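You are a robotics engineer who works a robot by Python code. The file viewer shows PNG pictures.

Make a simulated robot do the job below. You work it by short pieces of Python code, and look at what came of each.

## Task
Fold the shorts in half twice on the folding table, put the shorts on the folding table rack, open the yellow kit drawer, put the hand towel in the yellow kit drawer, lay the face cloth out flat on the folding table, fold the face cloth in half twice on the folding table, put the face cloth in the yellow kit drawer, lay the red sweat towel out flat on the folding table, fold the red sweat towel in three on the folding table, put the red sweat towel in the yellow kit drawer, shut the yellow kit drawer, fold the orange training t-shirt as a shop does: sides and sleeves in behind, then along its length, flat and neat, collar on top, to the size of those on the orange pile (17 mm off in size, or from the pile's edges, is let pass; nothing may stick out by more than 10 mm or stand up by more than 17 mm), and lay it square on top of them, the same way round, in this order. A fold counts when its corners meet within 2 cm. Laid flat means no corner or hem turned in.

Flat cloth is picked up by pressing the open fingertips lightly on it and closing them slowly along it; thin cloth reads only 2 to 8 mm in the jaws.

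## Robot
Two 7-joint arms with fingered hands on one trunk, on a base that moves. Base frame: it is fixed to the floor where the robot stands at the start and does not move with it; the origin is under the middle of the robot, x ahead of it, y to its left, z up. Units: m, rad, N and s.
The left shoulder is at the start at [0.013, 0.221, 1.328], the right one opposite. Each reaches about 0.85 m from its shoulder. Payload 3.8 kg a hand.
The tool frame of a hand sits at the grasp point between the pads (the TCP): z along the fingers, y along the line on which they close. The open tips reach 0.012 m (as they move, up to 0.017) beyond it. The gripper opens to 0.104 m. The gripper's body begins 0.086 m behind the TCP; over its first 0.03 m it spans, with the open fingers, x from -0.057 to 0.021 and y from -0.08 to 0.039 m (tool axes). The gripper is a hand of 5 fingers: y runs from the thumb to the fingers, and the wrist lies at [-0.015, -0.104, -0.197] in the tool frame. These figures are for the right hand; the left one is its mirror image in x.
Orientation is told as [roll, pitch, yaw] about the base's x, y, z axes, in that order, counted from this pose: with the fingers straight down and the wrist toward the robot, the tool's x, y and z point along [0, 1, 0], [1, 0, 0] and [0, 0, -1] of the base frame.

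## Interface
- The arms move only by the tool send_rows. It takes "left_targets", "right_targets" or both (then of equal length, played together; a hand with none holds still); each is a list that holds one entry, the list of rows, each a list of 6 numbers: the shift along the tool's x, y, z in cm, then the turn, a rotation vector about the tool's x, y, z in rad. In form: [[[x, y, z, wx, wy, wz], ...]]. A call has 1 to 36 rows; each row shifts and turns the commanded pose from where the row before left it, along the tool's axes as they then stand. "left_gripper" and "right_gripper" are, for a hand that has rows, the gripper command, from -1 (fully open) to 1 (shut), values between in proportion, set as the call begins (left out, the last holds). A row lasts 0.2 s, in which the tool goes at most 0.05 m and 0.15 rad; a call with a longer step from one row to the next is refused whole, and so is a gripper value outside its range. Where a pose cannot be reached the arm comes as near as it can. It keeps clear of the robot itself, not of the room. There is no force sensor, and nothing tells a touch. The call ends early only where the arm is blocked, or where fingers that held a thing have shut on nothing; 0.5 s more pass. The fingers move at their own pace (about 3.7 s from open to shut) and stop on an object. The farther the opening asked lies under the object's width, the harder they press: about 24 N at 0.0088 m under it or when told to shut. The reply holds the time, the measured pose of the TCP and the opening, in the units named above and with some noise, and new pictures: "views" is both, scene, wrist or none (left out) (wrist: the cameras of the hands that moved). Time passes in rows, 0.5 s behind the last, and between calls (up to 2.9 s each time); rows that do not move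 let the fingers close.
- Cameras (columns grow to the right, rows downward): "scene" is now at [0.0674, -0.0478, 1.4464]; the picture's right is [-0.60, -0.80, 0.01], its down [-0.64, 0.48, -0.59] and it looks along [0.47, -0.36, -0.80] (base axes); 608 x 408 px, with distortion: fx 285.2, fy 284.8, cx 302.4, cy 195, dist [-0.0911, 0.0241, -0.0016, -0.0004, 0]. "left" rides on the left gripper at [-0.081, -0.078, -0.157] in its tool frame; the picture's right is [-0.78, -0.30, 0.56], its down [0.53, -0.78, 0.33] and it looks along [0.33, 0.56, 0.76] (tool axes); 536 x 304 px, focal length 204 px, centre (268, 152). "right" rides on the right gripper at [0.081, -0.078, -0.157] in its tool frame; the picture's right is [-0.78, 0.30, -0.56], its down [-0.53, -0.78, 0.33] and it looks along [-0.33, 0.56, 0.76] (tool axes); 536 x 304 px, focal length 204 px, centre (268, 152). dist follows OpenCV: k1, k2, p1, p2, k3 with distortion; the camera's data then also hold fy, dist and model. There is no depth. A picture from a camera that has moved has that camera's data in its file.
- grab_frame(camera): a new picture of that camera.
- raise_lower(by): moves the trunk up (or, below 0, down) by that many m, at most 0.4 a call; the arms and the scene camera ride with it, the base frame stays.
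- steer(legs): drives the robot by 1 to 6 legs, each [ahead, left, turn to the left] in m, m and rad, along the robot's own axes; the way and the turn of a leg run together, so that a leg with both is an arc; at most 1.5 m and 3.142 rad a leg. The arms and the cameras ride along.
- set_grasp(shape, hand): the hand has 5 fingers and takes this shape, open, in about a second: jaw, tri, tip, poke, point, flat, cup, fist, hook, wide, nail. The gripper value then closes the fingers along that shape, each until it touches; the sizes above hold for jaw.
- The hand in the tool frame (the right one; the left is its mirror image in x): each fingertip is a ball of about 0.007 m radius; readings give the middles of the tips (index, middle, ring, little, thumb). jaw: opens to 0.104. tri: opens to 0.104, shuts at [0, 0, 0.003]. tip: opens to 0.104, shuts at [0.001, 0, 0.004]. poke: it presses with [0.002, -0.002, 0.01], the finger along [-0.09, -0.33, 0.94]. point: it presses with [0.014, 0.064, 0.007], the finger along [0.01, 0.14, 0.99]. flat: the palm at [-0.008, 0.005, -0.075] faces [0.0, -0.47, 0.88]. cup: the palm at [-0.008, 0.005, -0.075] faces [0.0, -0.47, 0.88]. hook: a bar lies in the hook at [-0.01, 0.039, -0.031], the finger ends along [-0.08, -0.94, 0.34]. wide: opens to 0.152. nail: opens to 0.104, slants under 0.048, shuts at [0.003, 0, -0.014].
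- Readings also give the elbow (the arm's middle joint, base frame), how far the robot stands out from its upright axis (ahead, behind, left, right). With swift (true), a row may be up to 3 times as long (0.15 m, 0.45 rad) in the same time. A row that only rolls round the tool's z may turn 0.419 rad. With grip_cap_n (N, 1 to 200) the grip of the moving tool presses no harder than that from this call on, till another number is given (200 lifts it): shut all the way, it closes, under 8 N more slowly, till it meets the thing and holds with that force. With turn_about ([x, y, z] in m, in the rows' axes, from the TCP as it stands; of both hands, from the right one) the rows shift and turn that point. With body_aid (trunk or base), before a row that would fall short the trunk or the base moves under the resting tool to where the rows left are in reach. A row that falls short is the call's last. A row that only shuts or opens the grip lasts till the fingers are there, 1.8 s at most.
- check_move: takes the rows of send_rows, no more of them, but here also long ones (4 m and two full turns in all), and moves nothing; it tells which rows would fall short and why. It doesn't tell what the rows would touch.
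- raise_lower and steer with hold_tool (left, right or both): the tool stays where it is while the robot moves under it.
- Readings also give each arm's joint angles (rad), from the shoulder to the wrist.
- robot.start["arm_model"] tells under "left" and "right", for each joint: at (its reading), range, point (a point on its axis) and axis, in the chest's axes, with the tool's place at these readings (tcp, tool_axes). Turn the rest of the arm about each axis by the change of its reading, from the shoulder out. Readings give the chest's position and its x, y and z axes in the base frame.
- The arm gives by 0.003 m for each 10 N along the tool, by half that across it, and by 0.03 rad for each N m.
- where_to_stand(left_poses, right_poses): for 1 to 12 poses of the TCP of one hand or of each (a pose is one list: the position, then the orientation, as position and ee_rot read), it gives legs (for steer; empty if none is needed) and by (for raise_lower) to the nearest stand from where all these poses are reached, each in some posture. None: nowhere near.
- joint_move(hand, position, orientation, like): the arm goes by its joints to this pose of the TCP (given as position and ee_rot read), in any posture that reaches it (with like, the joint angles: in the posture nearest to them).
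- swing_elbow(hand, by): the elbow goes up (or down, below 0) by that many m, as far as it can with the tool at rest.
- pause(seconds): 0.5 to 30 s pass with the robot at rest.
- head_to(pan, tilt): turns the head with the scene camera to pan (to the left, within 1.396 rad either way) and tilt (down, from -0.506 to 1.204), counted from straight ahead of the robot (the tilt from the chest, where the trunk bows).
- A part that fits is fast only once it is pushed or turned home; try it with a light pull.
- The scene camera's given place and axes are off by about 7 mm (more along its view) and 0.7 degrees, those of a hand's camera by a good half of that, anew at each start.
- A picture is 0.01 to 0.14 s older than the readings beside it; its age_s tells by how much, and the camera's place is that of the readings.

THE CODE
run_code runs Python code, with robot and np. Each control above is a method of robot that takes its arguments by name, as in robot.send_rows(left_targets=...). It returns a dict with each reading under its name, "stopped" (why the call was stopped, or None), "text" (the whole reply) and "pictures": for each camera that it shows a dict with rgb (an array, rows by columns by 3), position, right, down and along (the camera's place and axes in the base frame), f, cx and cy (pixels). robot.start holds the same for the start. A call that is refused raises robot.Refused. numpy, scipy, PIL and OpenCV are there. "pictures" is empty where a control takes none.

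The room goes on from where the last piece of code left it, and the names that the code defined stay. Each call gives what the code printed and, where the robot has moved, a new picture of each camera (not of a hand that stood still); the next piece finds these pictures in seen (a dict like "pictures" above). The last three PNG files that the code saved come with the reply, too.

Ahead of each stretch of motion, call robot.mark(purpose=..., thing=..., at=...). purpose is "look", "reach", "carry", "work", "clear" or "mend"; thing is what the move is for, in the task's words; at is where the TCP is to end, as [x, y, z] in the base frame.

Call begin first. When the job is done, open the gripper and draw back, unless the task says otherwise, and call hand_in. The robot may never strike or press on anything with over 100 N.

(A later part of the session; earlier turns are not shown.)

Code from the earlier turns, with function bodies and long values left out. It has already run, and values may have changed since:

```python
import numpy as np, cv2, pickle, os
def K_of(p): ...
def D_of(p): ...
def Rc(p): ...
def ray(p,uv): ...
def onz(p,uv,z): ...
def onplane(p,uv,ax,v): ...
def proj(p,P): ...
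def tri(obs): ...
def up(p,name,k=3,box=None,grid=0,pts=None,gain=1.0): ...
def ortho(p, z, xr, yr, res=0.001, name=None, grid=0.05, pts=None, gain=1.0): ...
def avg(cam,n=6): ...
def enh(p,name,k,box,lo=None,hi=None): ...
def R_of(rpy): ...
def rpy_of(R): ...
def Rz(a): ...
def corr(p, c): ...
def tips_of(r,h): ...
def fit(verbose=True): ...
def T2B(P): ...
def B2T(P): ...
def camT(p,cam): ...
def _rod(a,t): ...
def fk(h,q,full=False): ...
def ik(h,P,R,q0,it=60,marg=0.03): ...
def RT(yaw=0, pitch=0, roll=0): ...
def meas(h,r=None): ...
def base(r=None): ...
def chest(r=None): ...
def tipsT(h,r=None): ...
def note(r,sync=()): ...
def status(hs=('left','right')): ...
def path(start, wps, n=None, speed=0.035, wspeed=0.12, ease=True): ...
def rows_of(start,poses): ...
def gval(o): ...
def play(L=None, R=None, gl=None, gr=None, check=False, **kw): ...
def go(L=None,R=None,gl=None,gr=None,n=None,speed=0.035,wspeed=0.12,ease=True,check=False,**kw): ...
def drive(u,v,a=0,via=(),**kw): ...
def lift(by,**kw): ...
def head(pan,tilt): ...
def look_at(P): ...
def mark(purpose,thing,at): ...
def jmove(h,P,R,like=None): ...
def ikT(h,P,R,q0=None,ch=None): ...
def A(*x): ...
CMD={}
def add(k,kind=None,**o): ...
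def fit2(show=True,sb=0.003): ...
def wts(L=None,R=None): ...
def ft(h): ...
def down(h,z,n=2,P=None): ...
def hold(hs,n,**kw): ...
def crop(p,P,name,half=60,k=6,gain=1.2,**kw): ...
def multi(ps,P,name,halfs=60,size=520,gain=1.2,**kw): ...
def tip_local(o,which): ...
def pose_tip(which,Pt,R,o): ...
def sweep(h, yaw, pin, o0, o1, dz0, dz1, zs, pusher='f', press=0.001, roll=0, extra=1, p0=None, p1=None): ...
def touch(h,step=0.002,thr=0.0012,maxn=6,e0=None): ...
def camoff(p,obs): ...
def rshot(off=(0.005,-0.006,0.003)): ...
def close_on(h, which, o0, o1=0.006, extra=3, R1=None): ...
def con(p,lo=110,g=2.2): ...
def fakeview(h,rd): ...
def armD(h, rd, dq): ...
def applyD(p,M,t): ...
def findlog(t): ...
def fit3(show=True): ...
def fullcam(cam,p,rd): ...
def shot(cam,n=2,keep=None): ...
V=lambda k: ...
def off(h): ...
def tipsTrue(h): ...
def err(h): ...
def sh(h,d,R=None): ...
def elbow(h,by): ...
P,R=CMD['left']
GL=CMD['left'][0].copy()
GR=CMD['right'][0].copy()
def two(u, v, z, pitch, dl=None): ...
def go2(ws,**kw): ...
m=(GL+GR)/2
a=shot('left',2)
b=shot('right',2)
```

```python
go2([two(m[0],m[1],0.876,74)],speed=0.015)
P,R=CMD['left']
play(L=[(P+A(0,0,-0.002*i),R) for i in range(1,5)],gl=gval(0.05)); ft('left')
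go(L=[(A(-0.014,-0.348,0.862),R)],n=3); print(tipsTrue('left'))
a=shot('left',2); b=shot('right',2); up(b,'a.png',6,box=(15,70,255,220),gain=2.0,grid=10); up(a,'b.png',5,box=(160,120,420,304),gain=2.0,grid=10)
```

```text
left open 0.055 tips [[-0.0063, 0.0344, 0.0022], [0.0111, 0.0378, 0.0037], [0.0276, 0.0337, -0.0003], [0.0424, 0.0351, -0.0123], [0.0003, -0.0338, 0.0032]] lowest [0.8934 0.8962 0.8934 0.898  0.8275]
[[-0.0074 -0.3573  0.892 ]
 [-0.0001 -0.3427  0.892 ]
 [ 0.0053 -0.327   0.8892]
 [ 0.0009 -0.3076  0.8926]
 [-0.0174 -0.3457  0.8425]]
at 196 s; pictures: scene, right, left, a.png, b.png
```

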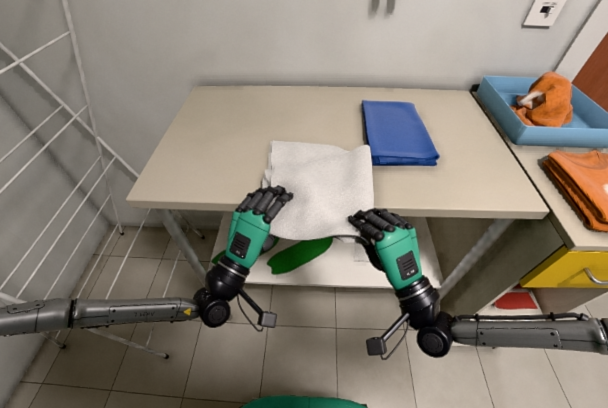

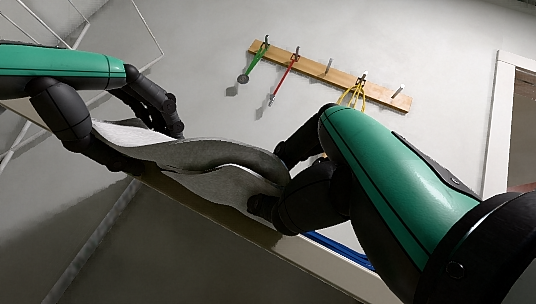

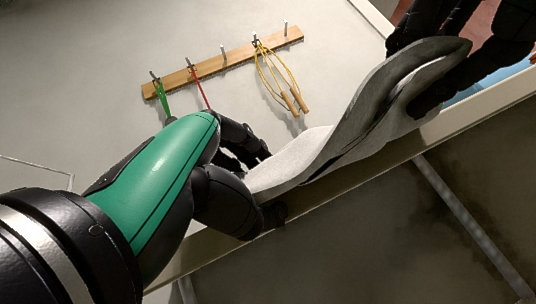

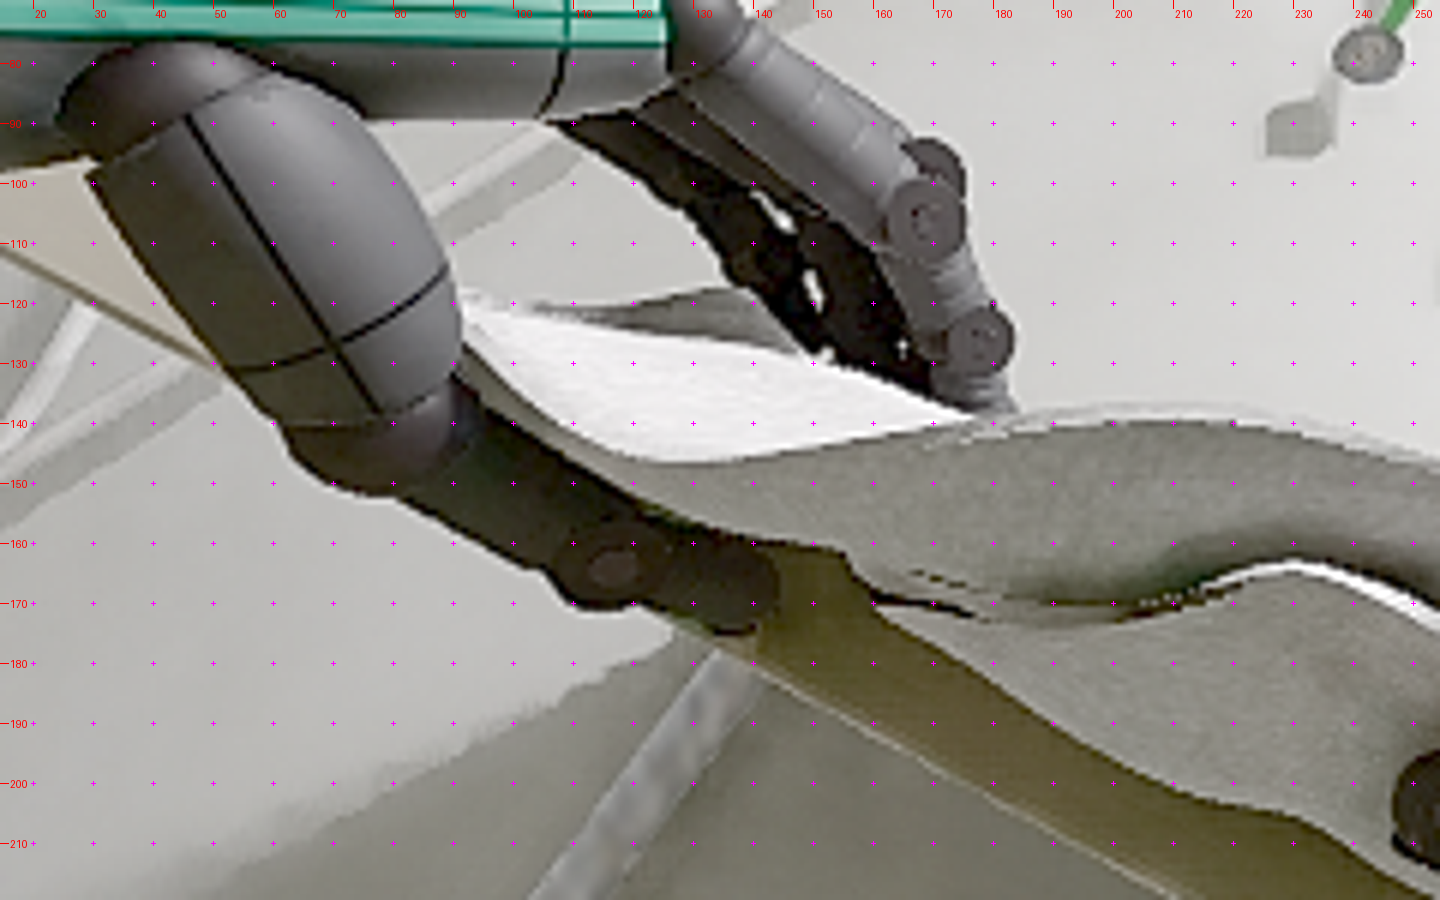

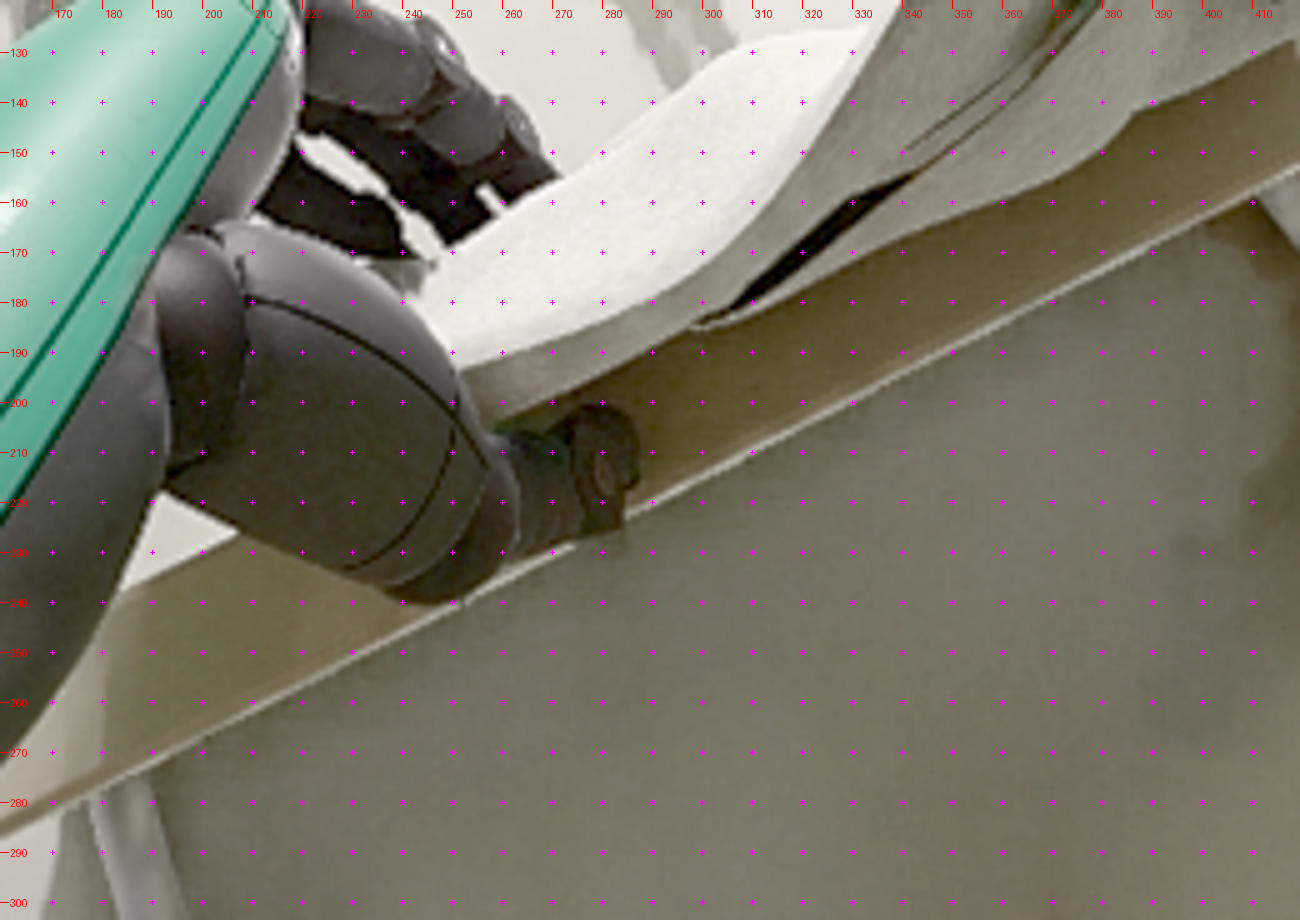

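```python
import inspect
status(['left','right'])
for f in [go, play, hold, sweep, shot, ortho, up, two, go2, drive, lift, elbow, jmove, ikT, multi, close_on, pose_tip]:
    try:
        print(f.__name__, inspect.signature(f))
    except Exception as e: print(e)
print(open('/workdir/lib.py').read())
```

```text
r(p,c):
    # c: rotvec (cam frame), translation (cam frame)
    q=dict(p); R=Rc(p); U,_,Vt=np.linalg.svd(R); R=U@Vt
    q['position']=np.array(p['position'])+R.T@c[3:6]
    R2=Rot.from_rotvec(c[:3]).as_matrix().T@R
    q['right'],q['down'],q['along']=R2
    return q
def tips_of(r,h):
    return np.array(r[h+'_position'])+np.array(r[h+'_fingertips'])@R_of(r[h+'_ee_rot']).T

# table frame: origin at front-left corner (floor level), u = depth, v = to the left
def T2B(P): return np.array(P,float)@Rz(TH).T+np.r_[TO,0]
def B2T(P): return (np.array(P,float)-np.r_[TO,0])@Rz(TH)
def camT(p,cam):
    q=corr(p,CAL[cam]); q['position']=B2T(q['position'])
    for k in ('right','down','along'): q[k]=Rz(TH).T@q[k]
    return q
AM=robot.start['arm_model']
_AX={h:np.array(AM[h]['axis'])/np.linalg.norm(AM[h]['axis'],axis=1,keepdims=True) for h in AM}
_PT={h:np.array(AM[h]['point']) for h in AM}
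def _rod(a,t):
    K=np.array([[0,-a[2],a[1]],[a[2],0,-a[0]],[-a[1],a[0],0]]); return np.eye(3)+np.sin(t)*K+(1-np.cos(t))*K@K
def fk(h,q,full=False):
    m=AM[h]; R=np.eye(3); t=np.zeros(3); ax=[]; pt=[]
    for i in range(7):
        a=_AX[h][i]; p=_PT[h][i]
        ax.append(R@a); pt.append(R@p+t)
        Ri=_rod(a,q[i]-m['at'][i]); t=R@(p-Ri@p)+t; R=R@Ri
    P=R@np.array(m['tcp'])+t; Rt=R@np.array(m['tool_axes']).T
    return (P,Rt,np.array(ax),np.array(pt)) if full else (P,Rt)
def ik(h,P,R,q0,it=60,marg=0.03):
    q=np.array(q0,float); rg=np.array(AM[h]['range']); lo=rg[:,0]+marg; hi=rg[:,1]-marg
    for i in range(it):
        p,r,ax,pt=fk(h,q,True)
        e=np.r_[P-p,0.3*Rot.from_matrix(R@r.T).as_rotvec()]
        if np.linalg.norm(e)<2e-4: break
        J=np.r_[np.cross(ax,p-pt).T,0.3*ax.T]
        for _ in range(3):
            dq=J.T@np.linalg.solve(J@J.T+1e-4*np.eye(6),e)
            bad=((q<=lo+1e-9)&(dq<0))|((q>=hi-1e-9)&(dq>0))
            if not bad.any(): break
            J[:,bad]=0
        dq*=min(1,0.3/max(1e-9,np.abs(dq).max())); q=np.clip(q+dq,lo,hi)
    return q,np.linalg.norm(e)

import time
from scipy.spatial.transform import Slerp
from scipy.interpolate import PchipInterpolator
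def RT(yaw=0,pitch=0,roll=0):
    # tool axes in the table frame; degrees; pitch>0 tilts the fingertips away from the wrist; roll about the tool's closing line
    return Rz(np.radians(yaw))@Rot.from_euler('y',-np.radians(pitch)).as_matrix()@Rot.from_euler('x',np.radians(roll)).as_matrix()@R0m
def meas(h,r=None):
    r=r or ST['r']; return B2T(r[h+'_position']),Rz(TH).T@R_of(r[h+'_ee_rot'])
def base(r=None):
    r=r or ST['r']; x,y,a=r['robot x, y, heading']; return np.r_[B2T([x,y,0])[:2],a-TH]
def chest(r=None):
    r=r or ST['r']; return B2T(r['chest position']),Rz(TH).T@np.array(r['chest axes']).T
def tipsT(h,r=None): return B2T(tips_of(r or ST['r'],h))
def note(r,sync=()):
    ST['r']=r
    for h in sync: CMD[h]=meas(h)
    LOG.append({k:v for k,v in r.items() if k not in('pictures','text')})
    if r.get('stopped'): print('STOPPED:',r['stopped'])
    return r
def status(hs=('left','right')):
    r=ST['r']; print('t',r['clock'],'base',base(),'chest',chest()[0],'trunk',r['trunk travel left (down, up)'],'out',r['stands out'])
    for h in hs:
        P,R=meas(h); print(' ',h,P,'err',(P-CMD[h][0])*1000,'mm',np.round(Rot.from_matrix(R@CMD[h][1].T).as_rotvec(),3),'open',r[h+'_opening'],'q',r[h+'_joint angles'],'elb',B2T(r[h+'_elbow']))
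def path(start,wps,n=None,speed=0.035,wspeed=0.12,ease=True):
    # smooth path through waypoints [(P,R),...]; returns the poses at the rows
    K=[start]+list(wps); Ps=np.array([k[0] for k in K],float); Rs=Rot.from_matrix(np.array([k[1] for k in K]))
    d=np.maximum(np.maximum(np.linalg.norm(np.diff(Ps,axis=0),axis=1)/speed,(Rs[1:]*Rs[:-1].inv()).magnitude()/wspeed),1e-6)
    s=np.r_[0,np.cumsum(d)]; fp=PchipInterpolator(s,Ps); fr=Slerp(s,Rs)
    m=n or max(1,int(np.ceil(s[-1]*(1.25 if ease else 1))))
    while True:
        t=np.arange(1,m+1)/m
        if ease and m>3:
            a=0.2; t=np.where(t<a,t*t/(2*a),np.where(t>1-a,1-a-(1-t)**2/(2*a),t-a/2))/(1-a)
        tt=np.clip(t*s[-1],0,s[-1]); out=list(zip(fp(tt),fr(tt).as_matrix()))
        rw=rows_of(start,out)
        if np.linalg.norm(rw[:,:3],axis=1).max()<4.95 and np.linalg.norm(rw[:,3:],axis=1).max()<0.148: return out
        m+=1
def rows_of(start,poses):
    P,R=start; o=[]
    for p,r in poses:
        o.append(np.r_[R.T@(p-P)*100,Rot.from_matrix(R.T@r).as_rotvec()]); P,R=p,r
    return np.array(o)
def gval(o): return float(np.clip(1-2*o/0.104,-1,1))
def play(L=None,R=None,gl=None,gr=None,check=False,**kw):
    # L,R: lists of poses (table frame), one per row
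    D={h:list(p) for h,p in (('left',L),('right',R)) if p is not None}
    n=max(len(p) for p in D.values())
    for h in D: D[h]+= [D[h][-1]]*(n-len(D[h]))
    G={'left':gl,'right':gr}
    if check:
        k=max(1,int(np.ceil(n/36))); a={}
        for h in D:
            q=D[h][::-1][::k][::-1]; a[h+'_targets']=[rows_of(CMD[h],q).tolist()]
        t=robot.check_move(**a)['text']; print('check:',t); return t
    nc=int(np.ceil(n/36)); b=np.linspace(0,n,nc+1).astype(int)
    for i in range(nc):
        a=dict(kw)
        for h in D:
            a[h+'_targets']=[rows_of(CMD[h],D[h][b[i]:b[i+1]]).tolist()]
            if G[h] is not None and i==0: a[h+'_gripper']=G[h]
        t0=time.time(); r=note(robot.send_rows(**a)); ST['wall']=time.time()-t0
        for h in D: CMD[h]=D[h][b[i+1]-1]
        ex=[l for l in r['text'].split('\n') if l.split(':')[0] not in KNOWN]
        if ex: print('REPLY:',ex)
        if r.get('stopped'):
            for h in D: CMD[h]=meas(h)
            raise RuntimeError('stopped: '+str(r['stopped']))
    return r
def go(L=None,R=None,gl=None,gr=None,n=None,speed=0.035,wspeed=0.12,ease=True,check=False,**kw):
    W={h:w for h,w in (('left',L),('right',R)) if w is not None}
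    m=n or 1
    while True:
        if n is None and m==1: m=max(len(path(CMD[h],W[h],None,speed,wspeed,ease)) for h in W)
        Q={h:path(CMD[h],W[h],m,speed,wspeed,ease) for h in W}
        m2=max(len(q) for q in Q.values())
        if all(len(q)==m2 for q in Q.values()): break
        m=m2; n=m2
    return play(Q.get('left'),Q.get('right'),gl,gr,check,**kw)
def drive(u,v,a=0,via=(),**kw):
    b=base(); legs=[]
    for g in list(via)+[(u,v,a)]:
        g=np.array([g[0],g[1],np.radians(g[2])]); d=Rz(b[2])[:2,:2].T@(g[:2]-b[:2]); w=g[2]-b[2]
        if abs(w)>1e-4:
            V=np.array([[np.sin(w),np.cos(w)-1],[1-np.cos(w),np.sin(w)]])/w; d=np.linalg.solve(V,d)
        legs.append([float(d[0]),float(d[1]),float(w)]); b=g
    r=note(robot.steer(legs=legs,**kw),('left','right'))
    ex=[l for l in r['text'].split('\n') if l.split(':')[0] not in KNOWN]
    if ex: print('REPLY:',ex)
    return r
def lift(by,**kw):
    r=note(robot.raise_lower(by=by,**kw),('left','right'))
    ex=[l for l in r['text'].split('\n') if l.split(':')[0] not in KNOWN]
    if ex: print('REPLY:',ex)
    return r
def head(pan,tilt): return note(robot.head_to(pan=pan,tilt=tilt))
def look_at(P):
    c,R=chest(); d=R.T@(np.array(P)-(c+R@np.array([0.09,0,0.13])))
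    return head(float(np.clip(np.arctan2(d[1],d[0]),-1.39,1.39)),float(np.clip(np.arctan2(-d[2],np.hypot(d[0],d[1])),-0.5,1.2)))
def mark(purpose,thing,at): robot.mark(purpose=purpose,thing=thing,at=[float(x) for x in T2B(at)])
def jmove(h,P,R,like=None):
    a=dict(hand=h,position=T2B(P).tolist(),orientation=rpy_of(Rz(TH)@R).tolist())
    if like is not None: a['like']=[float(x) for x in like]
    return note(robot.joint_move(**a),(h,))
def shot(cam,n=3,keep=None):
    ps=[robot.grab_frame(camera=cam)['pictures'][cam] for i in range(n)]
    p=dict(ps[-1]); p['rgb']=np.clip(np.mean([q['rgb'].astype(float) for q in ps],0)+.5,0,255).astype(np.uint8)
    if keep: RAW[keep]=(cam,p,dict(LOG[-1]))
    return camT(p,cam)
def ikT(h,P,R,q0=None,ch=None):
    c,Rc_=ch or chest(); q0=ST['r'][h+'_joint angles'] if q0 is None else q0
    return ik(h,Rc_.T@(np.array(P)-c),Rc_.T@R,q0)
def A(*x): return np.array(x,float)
at 196 s; pictures: none, as the robot has not moved
```

```python
status(['left','right'])
ps=shot('scene',4); pl=shot('left',4); pr=shot('right',4)
up(ps,'a.png',2); up(pl,'b.png',2); up(pr,'c.png',2)
```

```text
t 195.7 base [-0.5078 -0.4036 -0.0065] chest [-0.5021 -0.407   1.1765] trunk [-0.248, 0.208] out [0.52, 0.36, 0.49, 0.51]
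  left [-0.0138 -0.347   0.8656] err [0.2496 1.0496 3.6   ] mm [-0.006 -0.009 -0.003] open 0.04 q [0.855, 0.833, -1.698, 1.749, -1.637, -1.15, 2.498] elb [-0.3162  0.009   1.0079]
  right [-0.0533 -0.4803  0.8767] err [-1.3447  0.7347  0.7   ] mm [-0.004  0.002  0.003] open 0.0 q [1.044, 0.916, -1.97, 1.897, 1.557, 1.262, -0.668] elb [-0.3097 -0.8433  1.0429]
at 196 s; pictures: a.png, b.png, c.png
```

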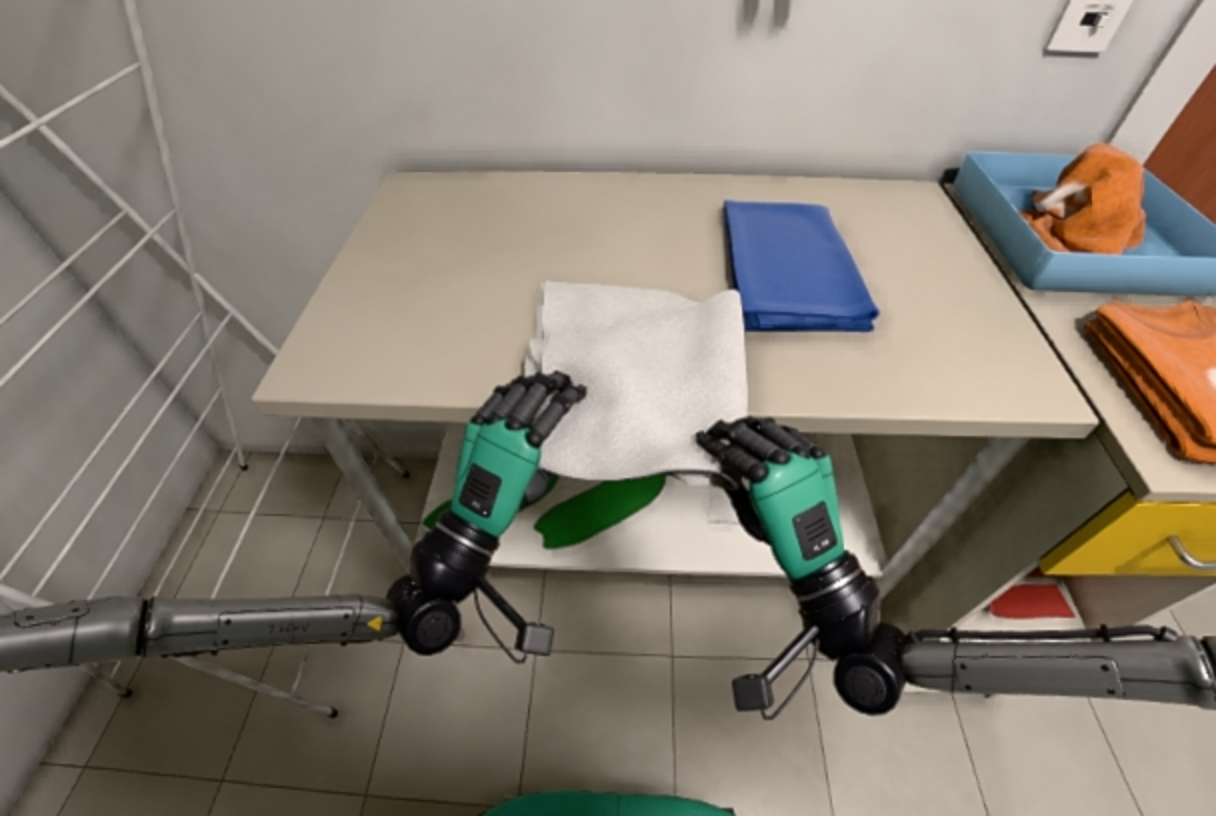

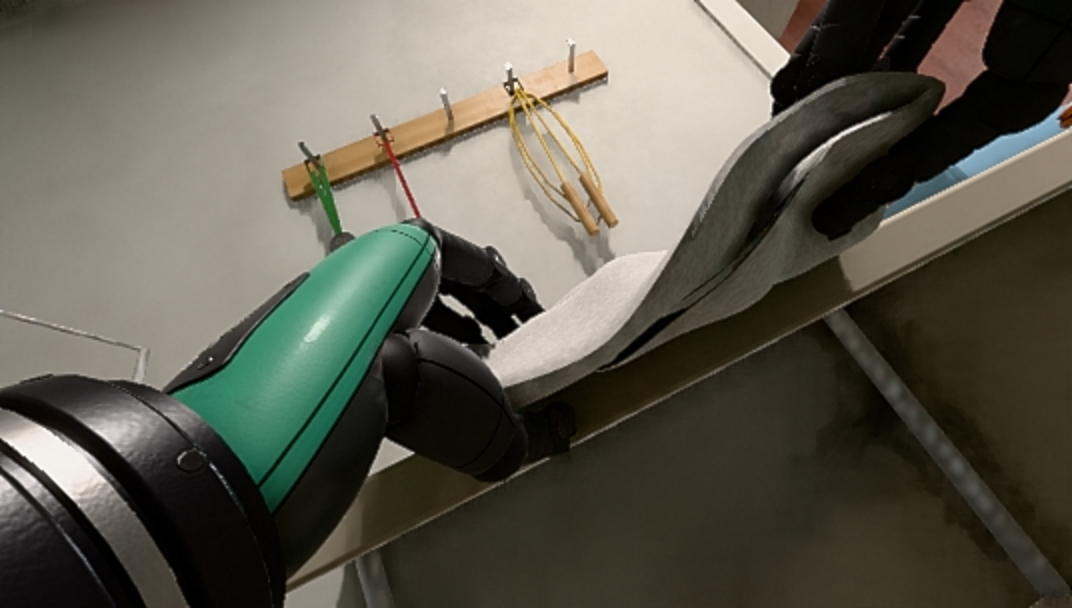

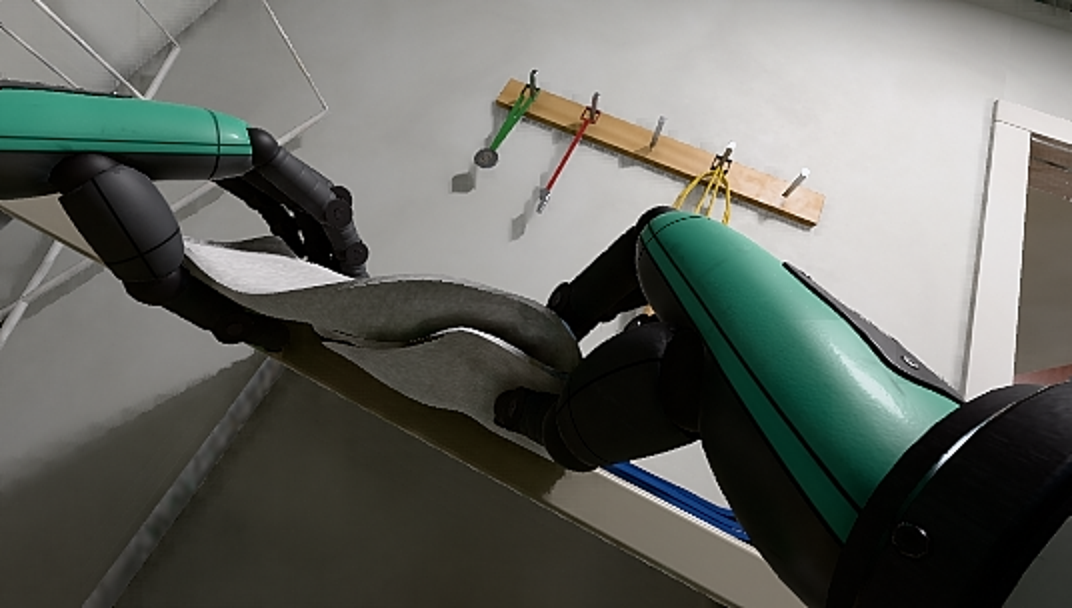

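```python
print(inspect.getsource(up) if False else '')
pl=shot('left',8); pr=shot('right',8); ps=shot('scene',8)
enh(pl,'a.png',6,(230,110,430,240),10,130)
enh(pr,'b.png',6,(80,100,290,230),10,130)
up(ps,'c.png',6,(240,125,400,260))
print(tipsT('left'),tipsT('right'))
print(pl['position'],pr['position'])
```

```text
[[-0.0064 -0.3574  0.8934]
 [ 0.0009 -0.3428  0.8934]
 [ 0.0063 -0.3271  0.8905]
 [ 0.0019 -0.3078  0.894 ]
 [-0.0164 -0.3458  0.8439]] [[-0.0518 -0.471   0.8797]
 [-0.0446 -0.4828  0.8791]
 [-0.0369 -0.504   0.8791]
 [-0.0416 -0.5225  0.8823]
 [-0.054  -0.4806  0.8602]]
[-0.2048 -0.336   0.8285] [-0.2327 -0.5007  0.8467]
at 196 s; pictures: a.png, b.png, c.png
```

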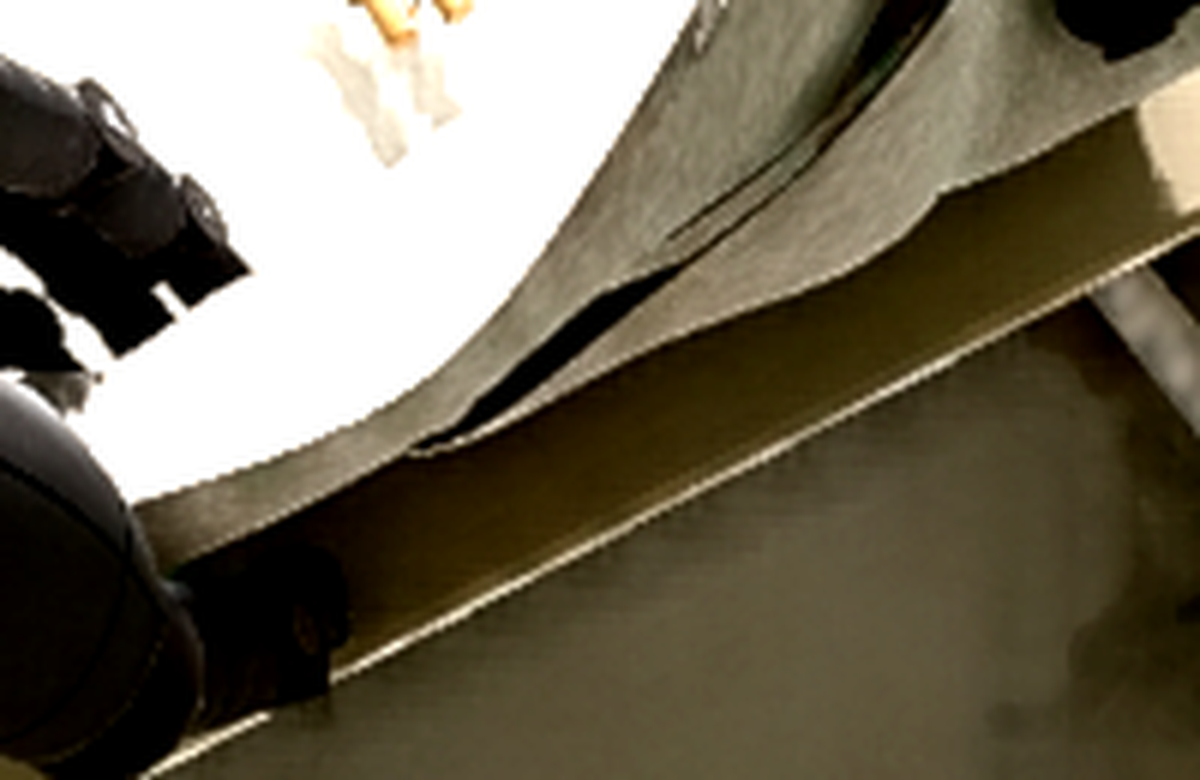

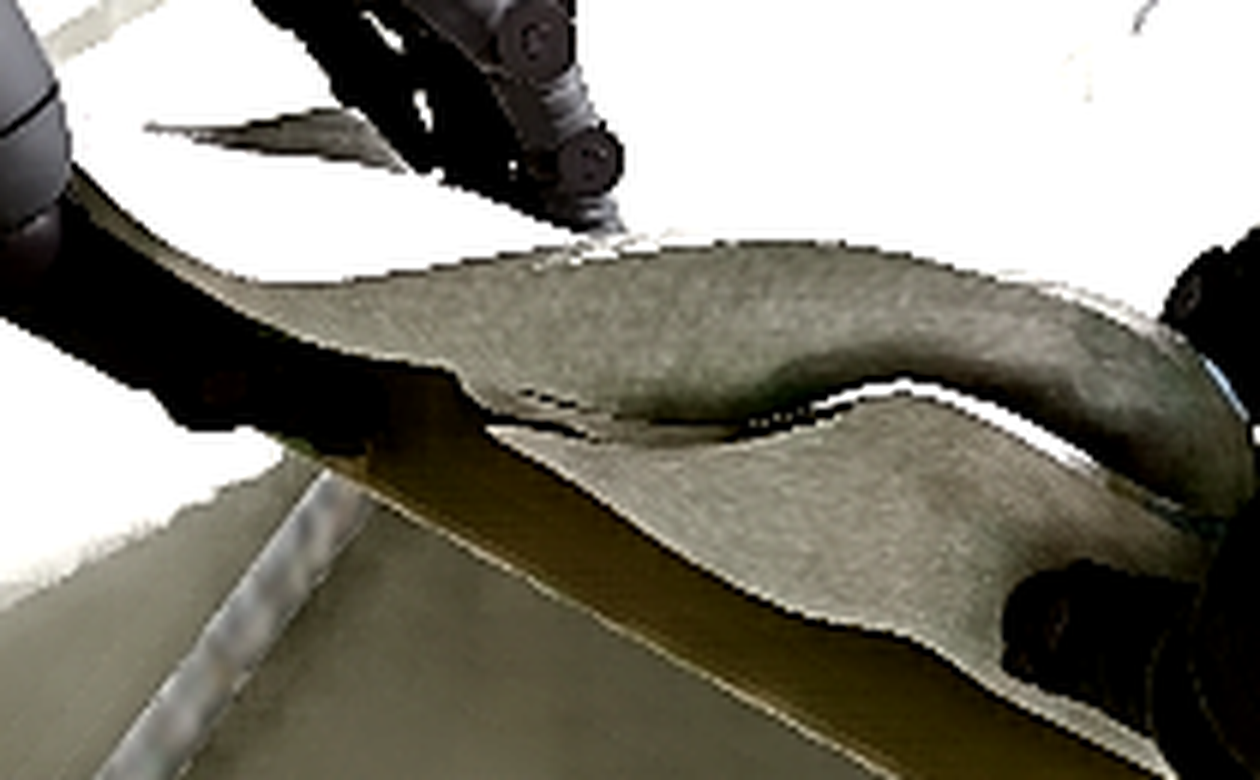

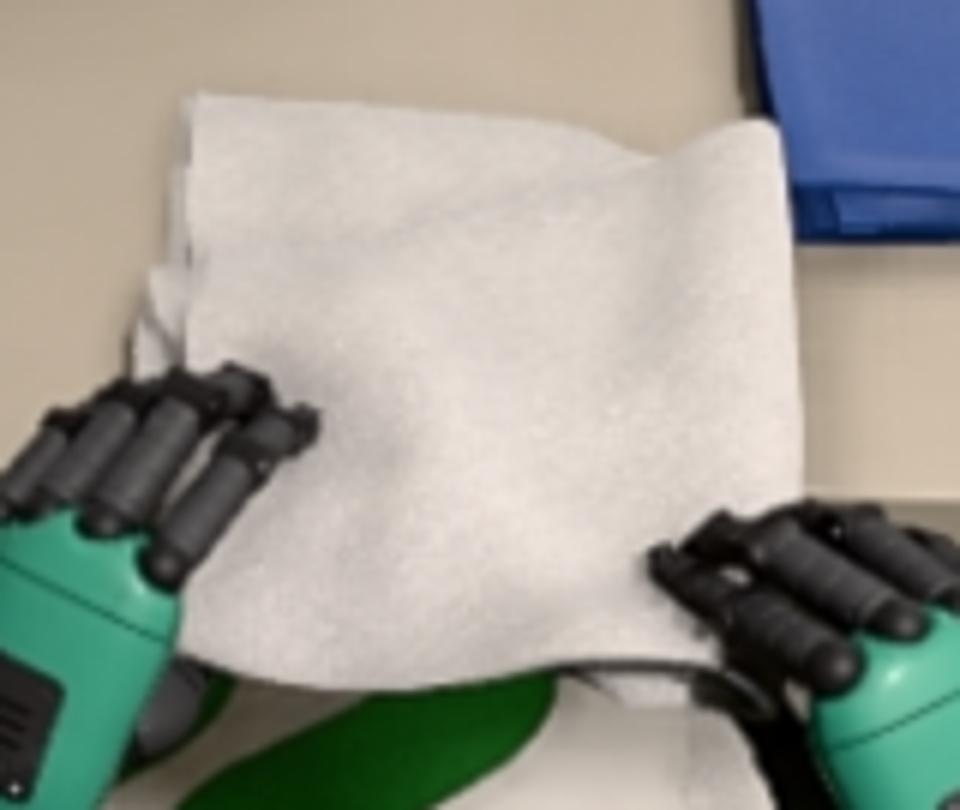

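```python
ortho(con(ps),0.866,(-0.15,0.25),(-0.56,-0.2),0.0004,'a.png',0.05)
enh(ps,'b.png',14,(250,135,300,205),90,240)
for uv in [(265.3,170),(263,177),(262,186),(269,169),(268.5,160),(272,141)]:
    print(uv,onz(ps,uv,0.864))
print(onplane(pl,(298.5,185),0,0.0),onplane(pr,(161,171),0,0.0))
print(tri([(pl,(298.5,185.5)),(pr,(161,171.5))]))
```

```text
(265.3, 170) [ 0.0955 -0.2934  0.864 ]
(263, 177) [ 0.073  -0.2914  0.864 ]
(262, 186) [ 0.0458 -0.293   0.864 ]
(269, 169) [ 0.0991 -0.3014  0.864 ]
(268.5, 160) [ 0.1295 -0.2964  0.864 ]
(272, 141) [ 0.2012 -0.296   0.864 ]
[ 0.     -0.3746  0.8551] [-0.     -0.3609  0.8507]
(array([-0.0171, -0.3713,  0.8512]), [array([0.8, 1.1]), array([ 0.5, -1.1])])
at 196 s; pictures: a.png, b.png
```

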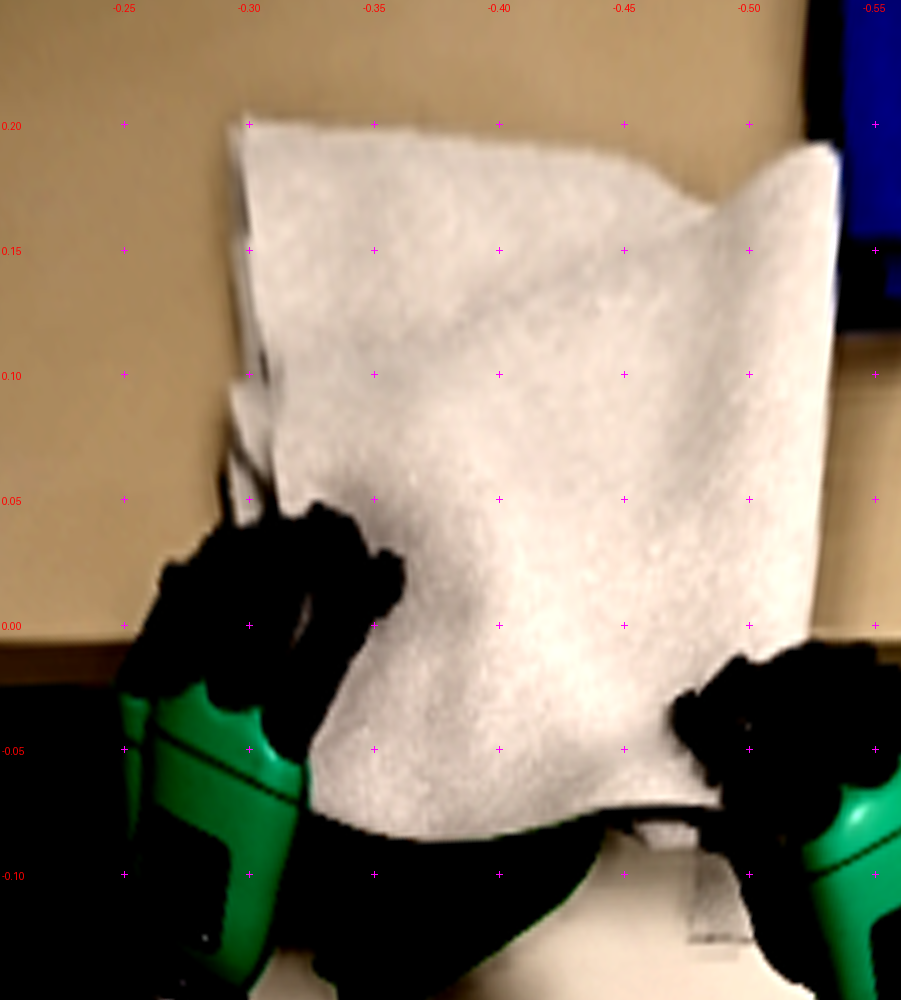

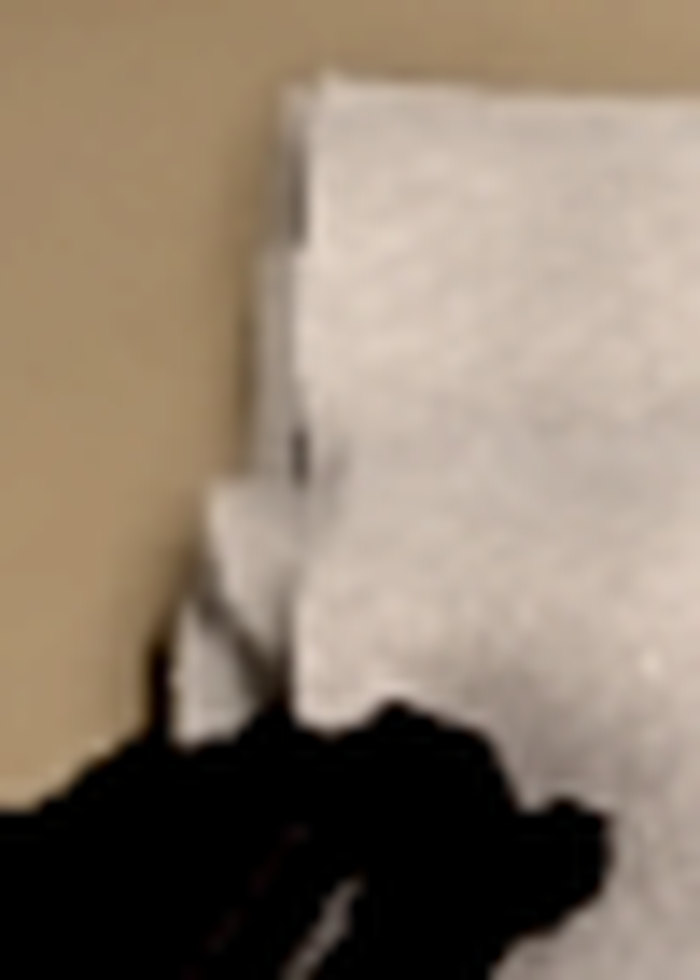

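```python
import os
print(os.listdir('/workdir/pics')[-30:], os.listdir('/workdir/runs')[-10:])
ortho(con(V('s3')),0.864,(-0.05,0.5),(-0.6,0.0),0.0006,'a.png',0.05)
ortho(con(V('s4')),0.864,(-0.05,0.5),(-0.6,0.0),0.0006,'b.png',0.05)
```

```text
[] ['start0']
at 196 s; pictures: a.png, b.png
```

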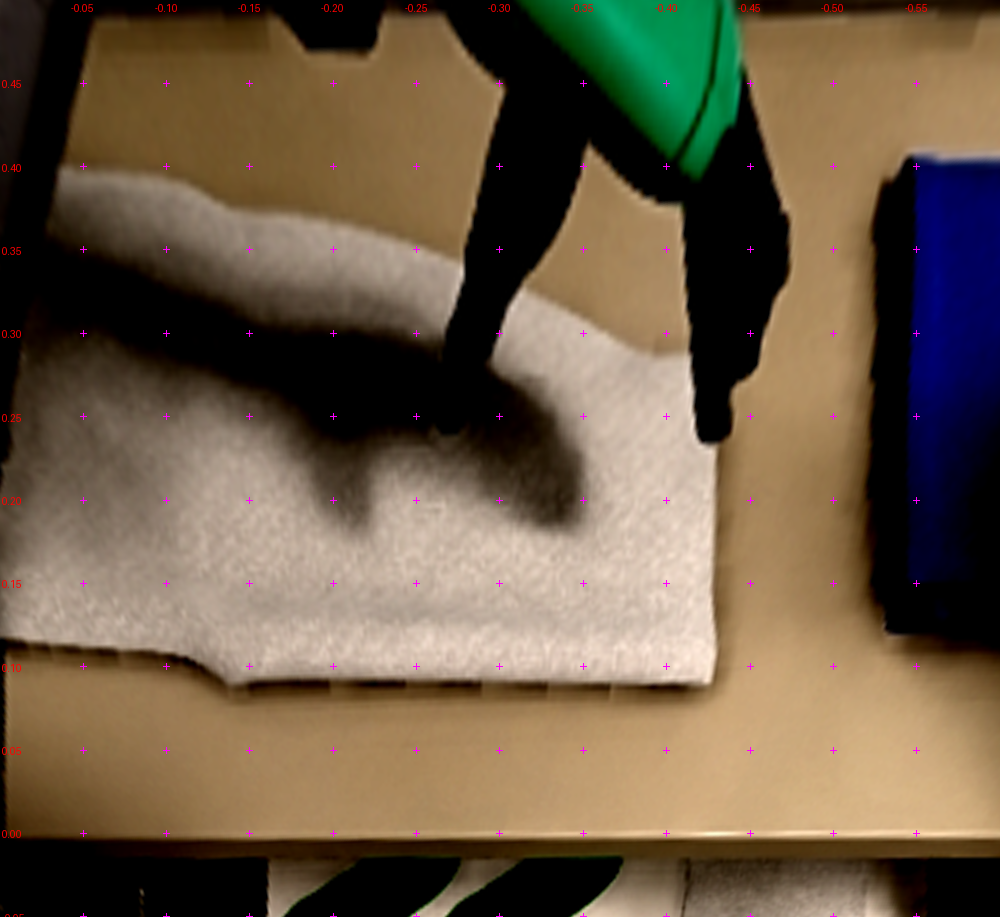

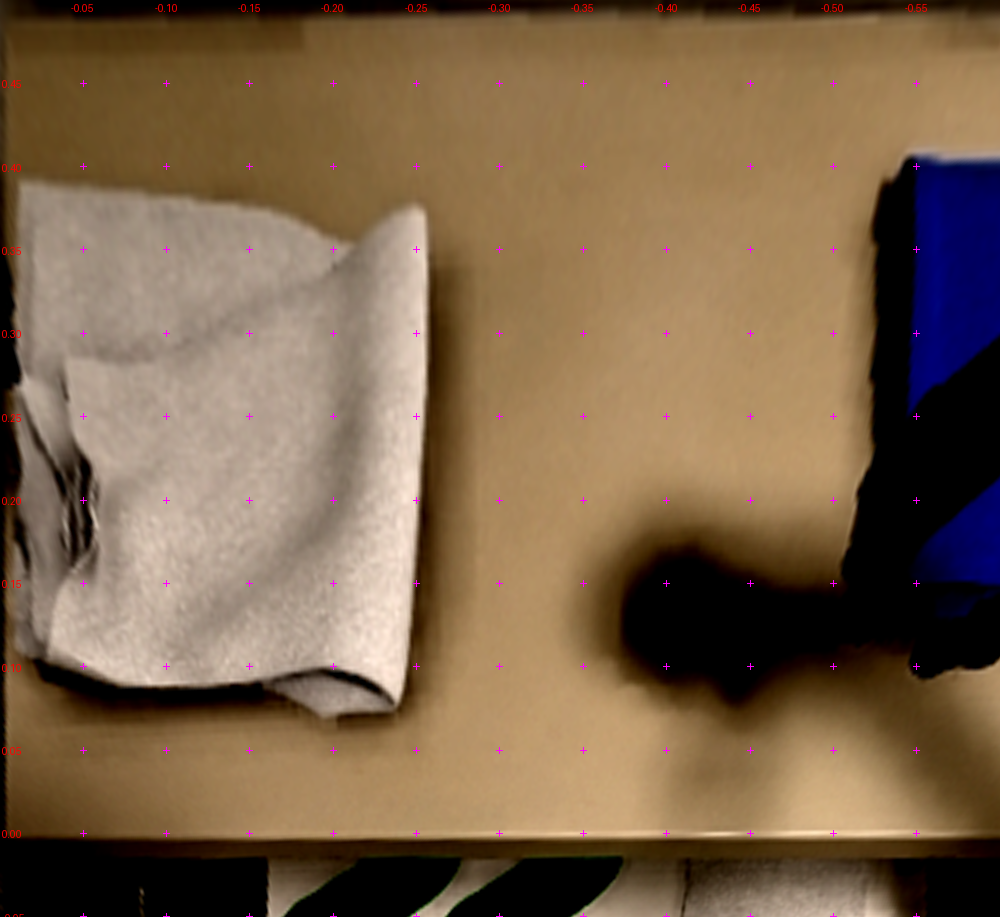

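```python
from PIL import Image, ImageDraw
def ov(p,name,k,box,lo,hi,lines=(),pts=(),gam=0.7):
    x0,y0,x1,y1=box
    a=p['rgb'][y0:y1,x0:x1].astype(float); a=np.clip((a-lo)/(hi-lo),0,1)**gam*255
    im=Image.fromarray(a.astype(np.uint8)).resize(((x1-x0)*k,(y1-y0)*k),Image.BICUBIC); d=ImageDraw.Draw(im)
    f=lambda P:tuple((np.ravel(proj(p,np.array(P,float)))[:2]-[x0-.5,y0-.5])*k)
    for L in lines:
        for P in np.linspace(L[0],L[1],L[2] if len(L)>2 else 21):
            x,y=f(P); d.ellipse([x-1.5,y-1.5,x+1.5,y+1.5],fill=(255,0,0))
    for P in pts:
        x,y=f(P); d.ellipse([x-3,y-3,x+3,y+3],outline=(0,255,255))
    im.save(name)
pl=shot('left',12); pr=shot('right',12)
Ls=[(A(0,-0.25,0.8595),A(0,-0.55,0.8595),31),(A(0,-0.25,0.8345),A(0,-0.55,0.8345),31)]
ov(pl,'a.png',7,(220,130,380,250),0,140,Ls,list(tipsT('left'))+[A(0,-0.35,0.8595),A(0,-0.4,0.8595)])
ov(pr,'b.png',7,(70,100,250,220),0,140,Ls,list(tipsT('left'))+[A(0,-0.35,0.8595),A(0,-0.4,0.8595)])
```

```text
at 196 s; pictures: a.png, b.png
```

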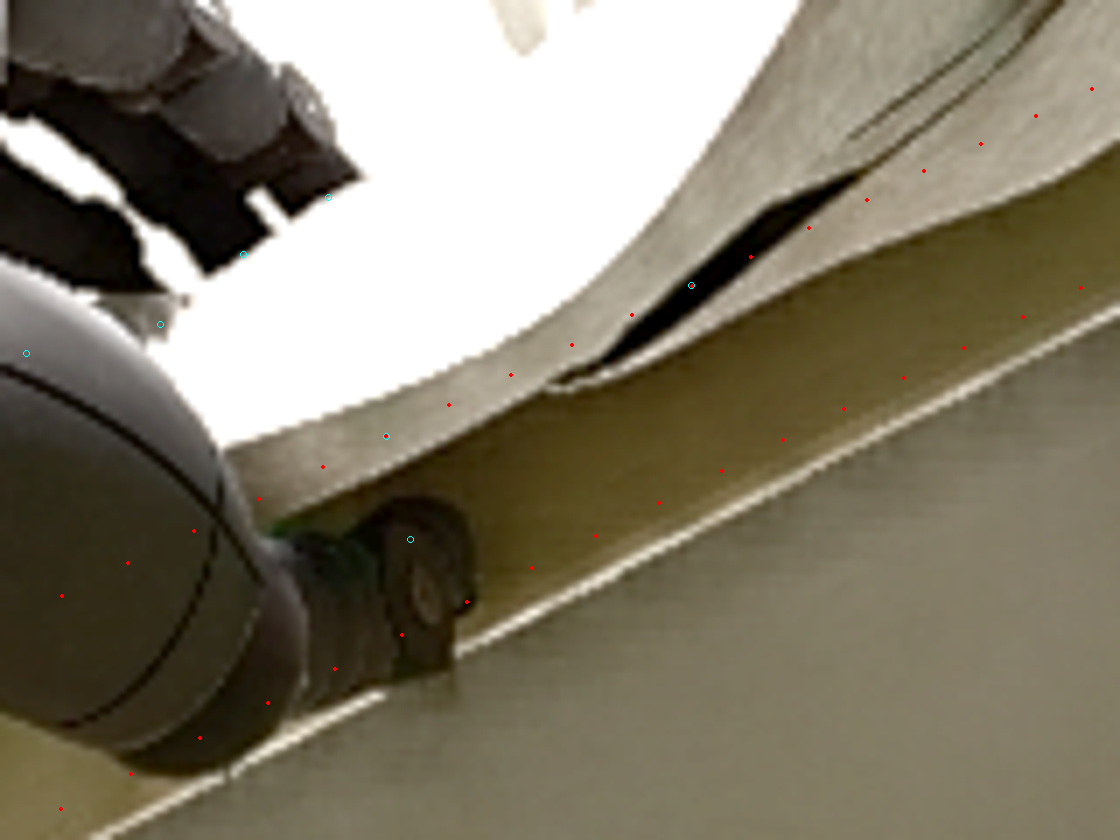

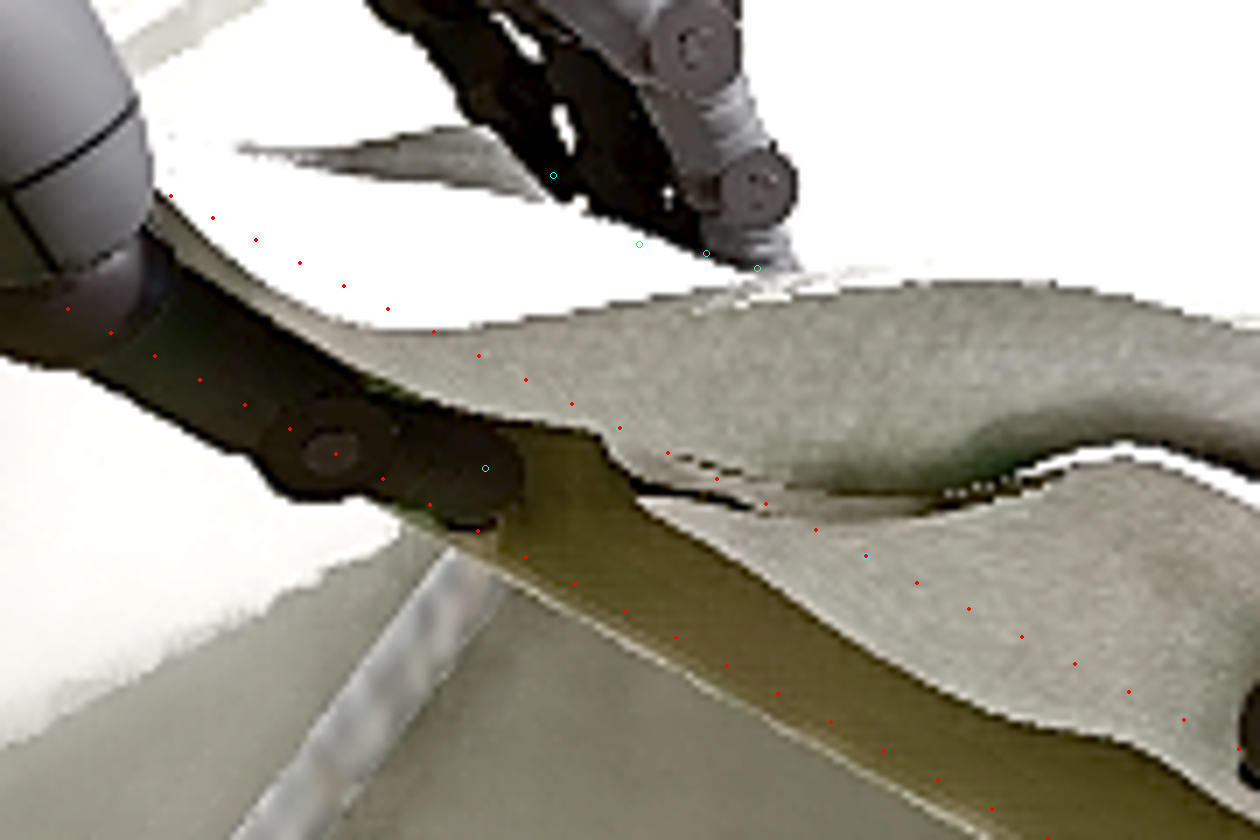

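```python
mark('reach','shorts',CMD['left'][0]+A(0,0,0.03))
go(L=[(CMD['left'][0]+A(0,0,0.03),CMD['left'][1])],R=[(CMD['right'][0]+A(0,0,0.02),CMD['right'][1])],n=3)
status()
pl=shot('left',8); pr=shot('right',8)
ov(pl,'a.png',5,(200,100,420,270),0,160,Ls,list(tipsT('left')))
ov(pr,'b.png',5,(50,80,290,240),0,160,Ls,list(tipsT('left')))
```

```text
t 196.9 base [-0.5078 -0.4038 -0.0065] chest [-0.501  -0.4074  1.1754] trunk [-0.248, 0.208] out [0.52, 0.36, 0.5, 0.52]
  left [-0.0135 -0.3478  0.892 ] err [0.5081 0.1934 0.    ] mm [ 0.001  0.001 -0.003] open 0.039 q [0.878, 0.89, -1.67, 1.859, -1.588, -1.098, 2.44] elb [-0.3193  0.0218  1.02  ]
  right [-0.0517 -0.4807  0.8963] err [0.3137 0.3477 0.3   ] mm [-0.004  0.005  0.003] open 0.0 q [1.094, 0.953, -1.983, 1.97, 1.59, 1.239, -0.696] elb [-0.3102 -0.8516  1.055 ]
at 197 s; pictures: scene, right, left, a.png, b.png
```

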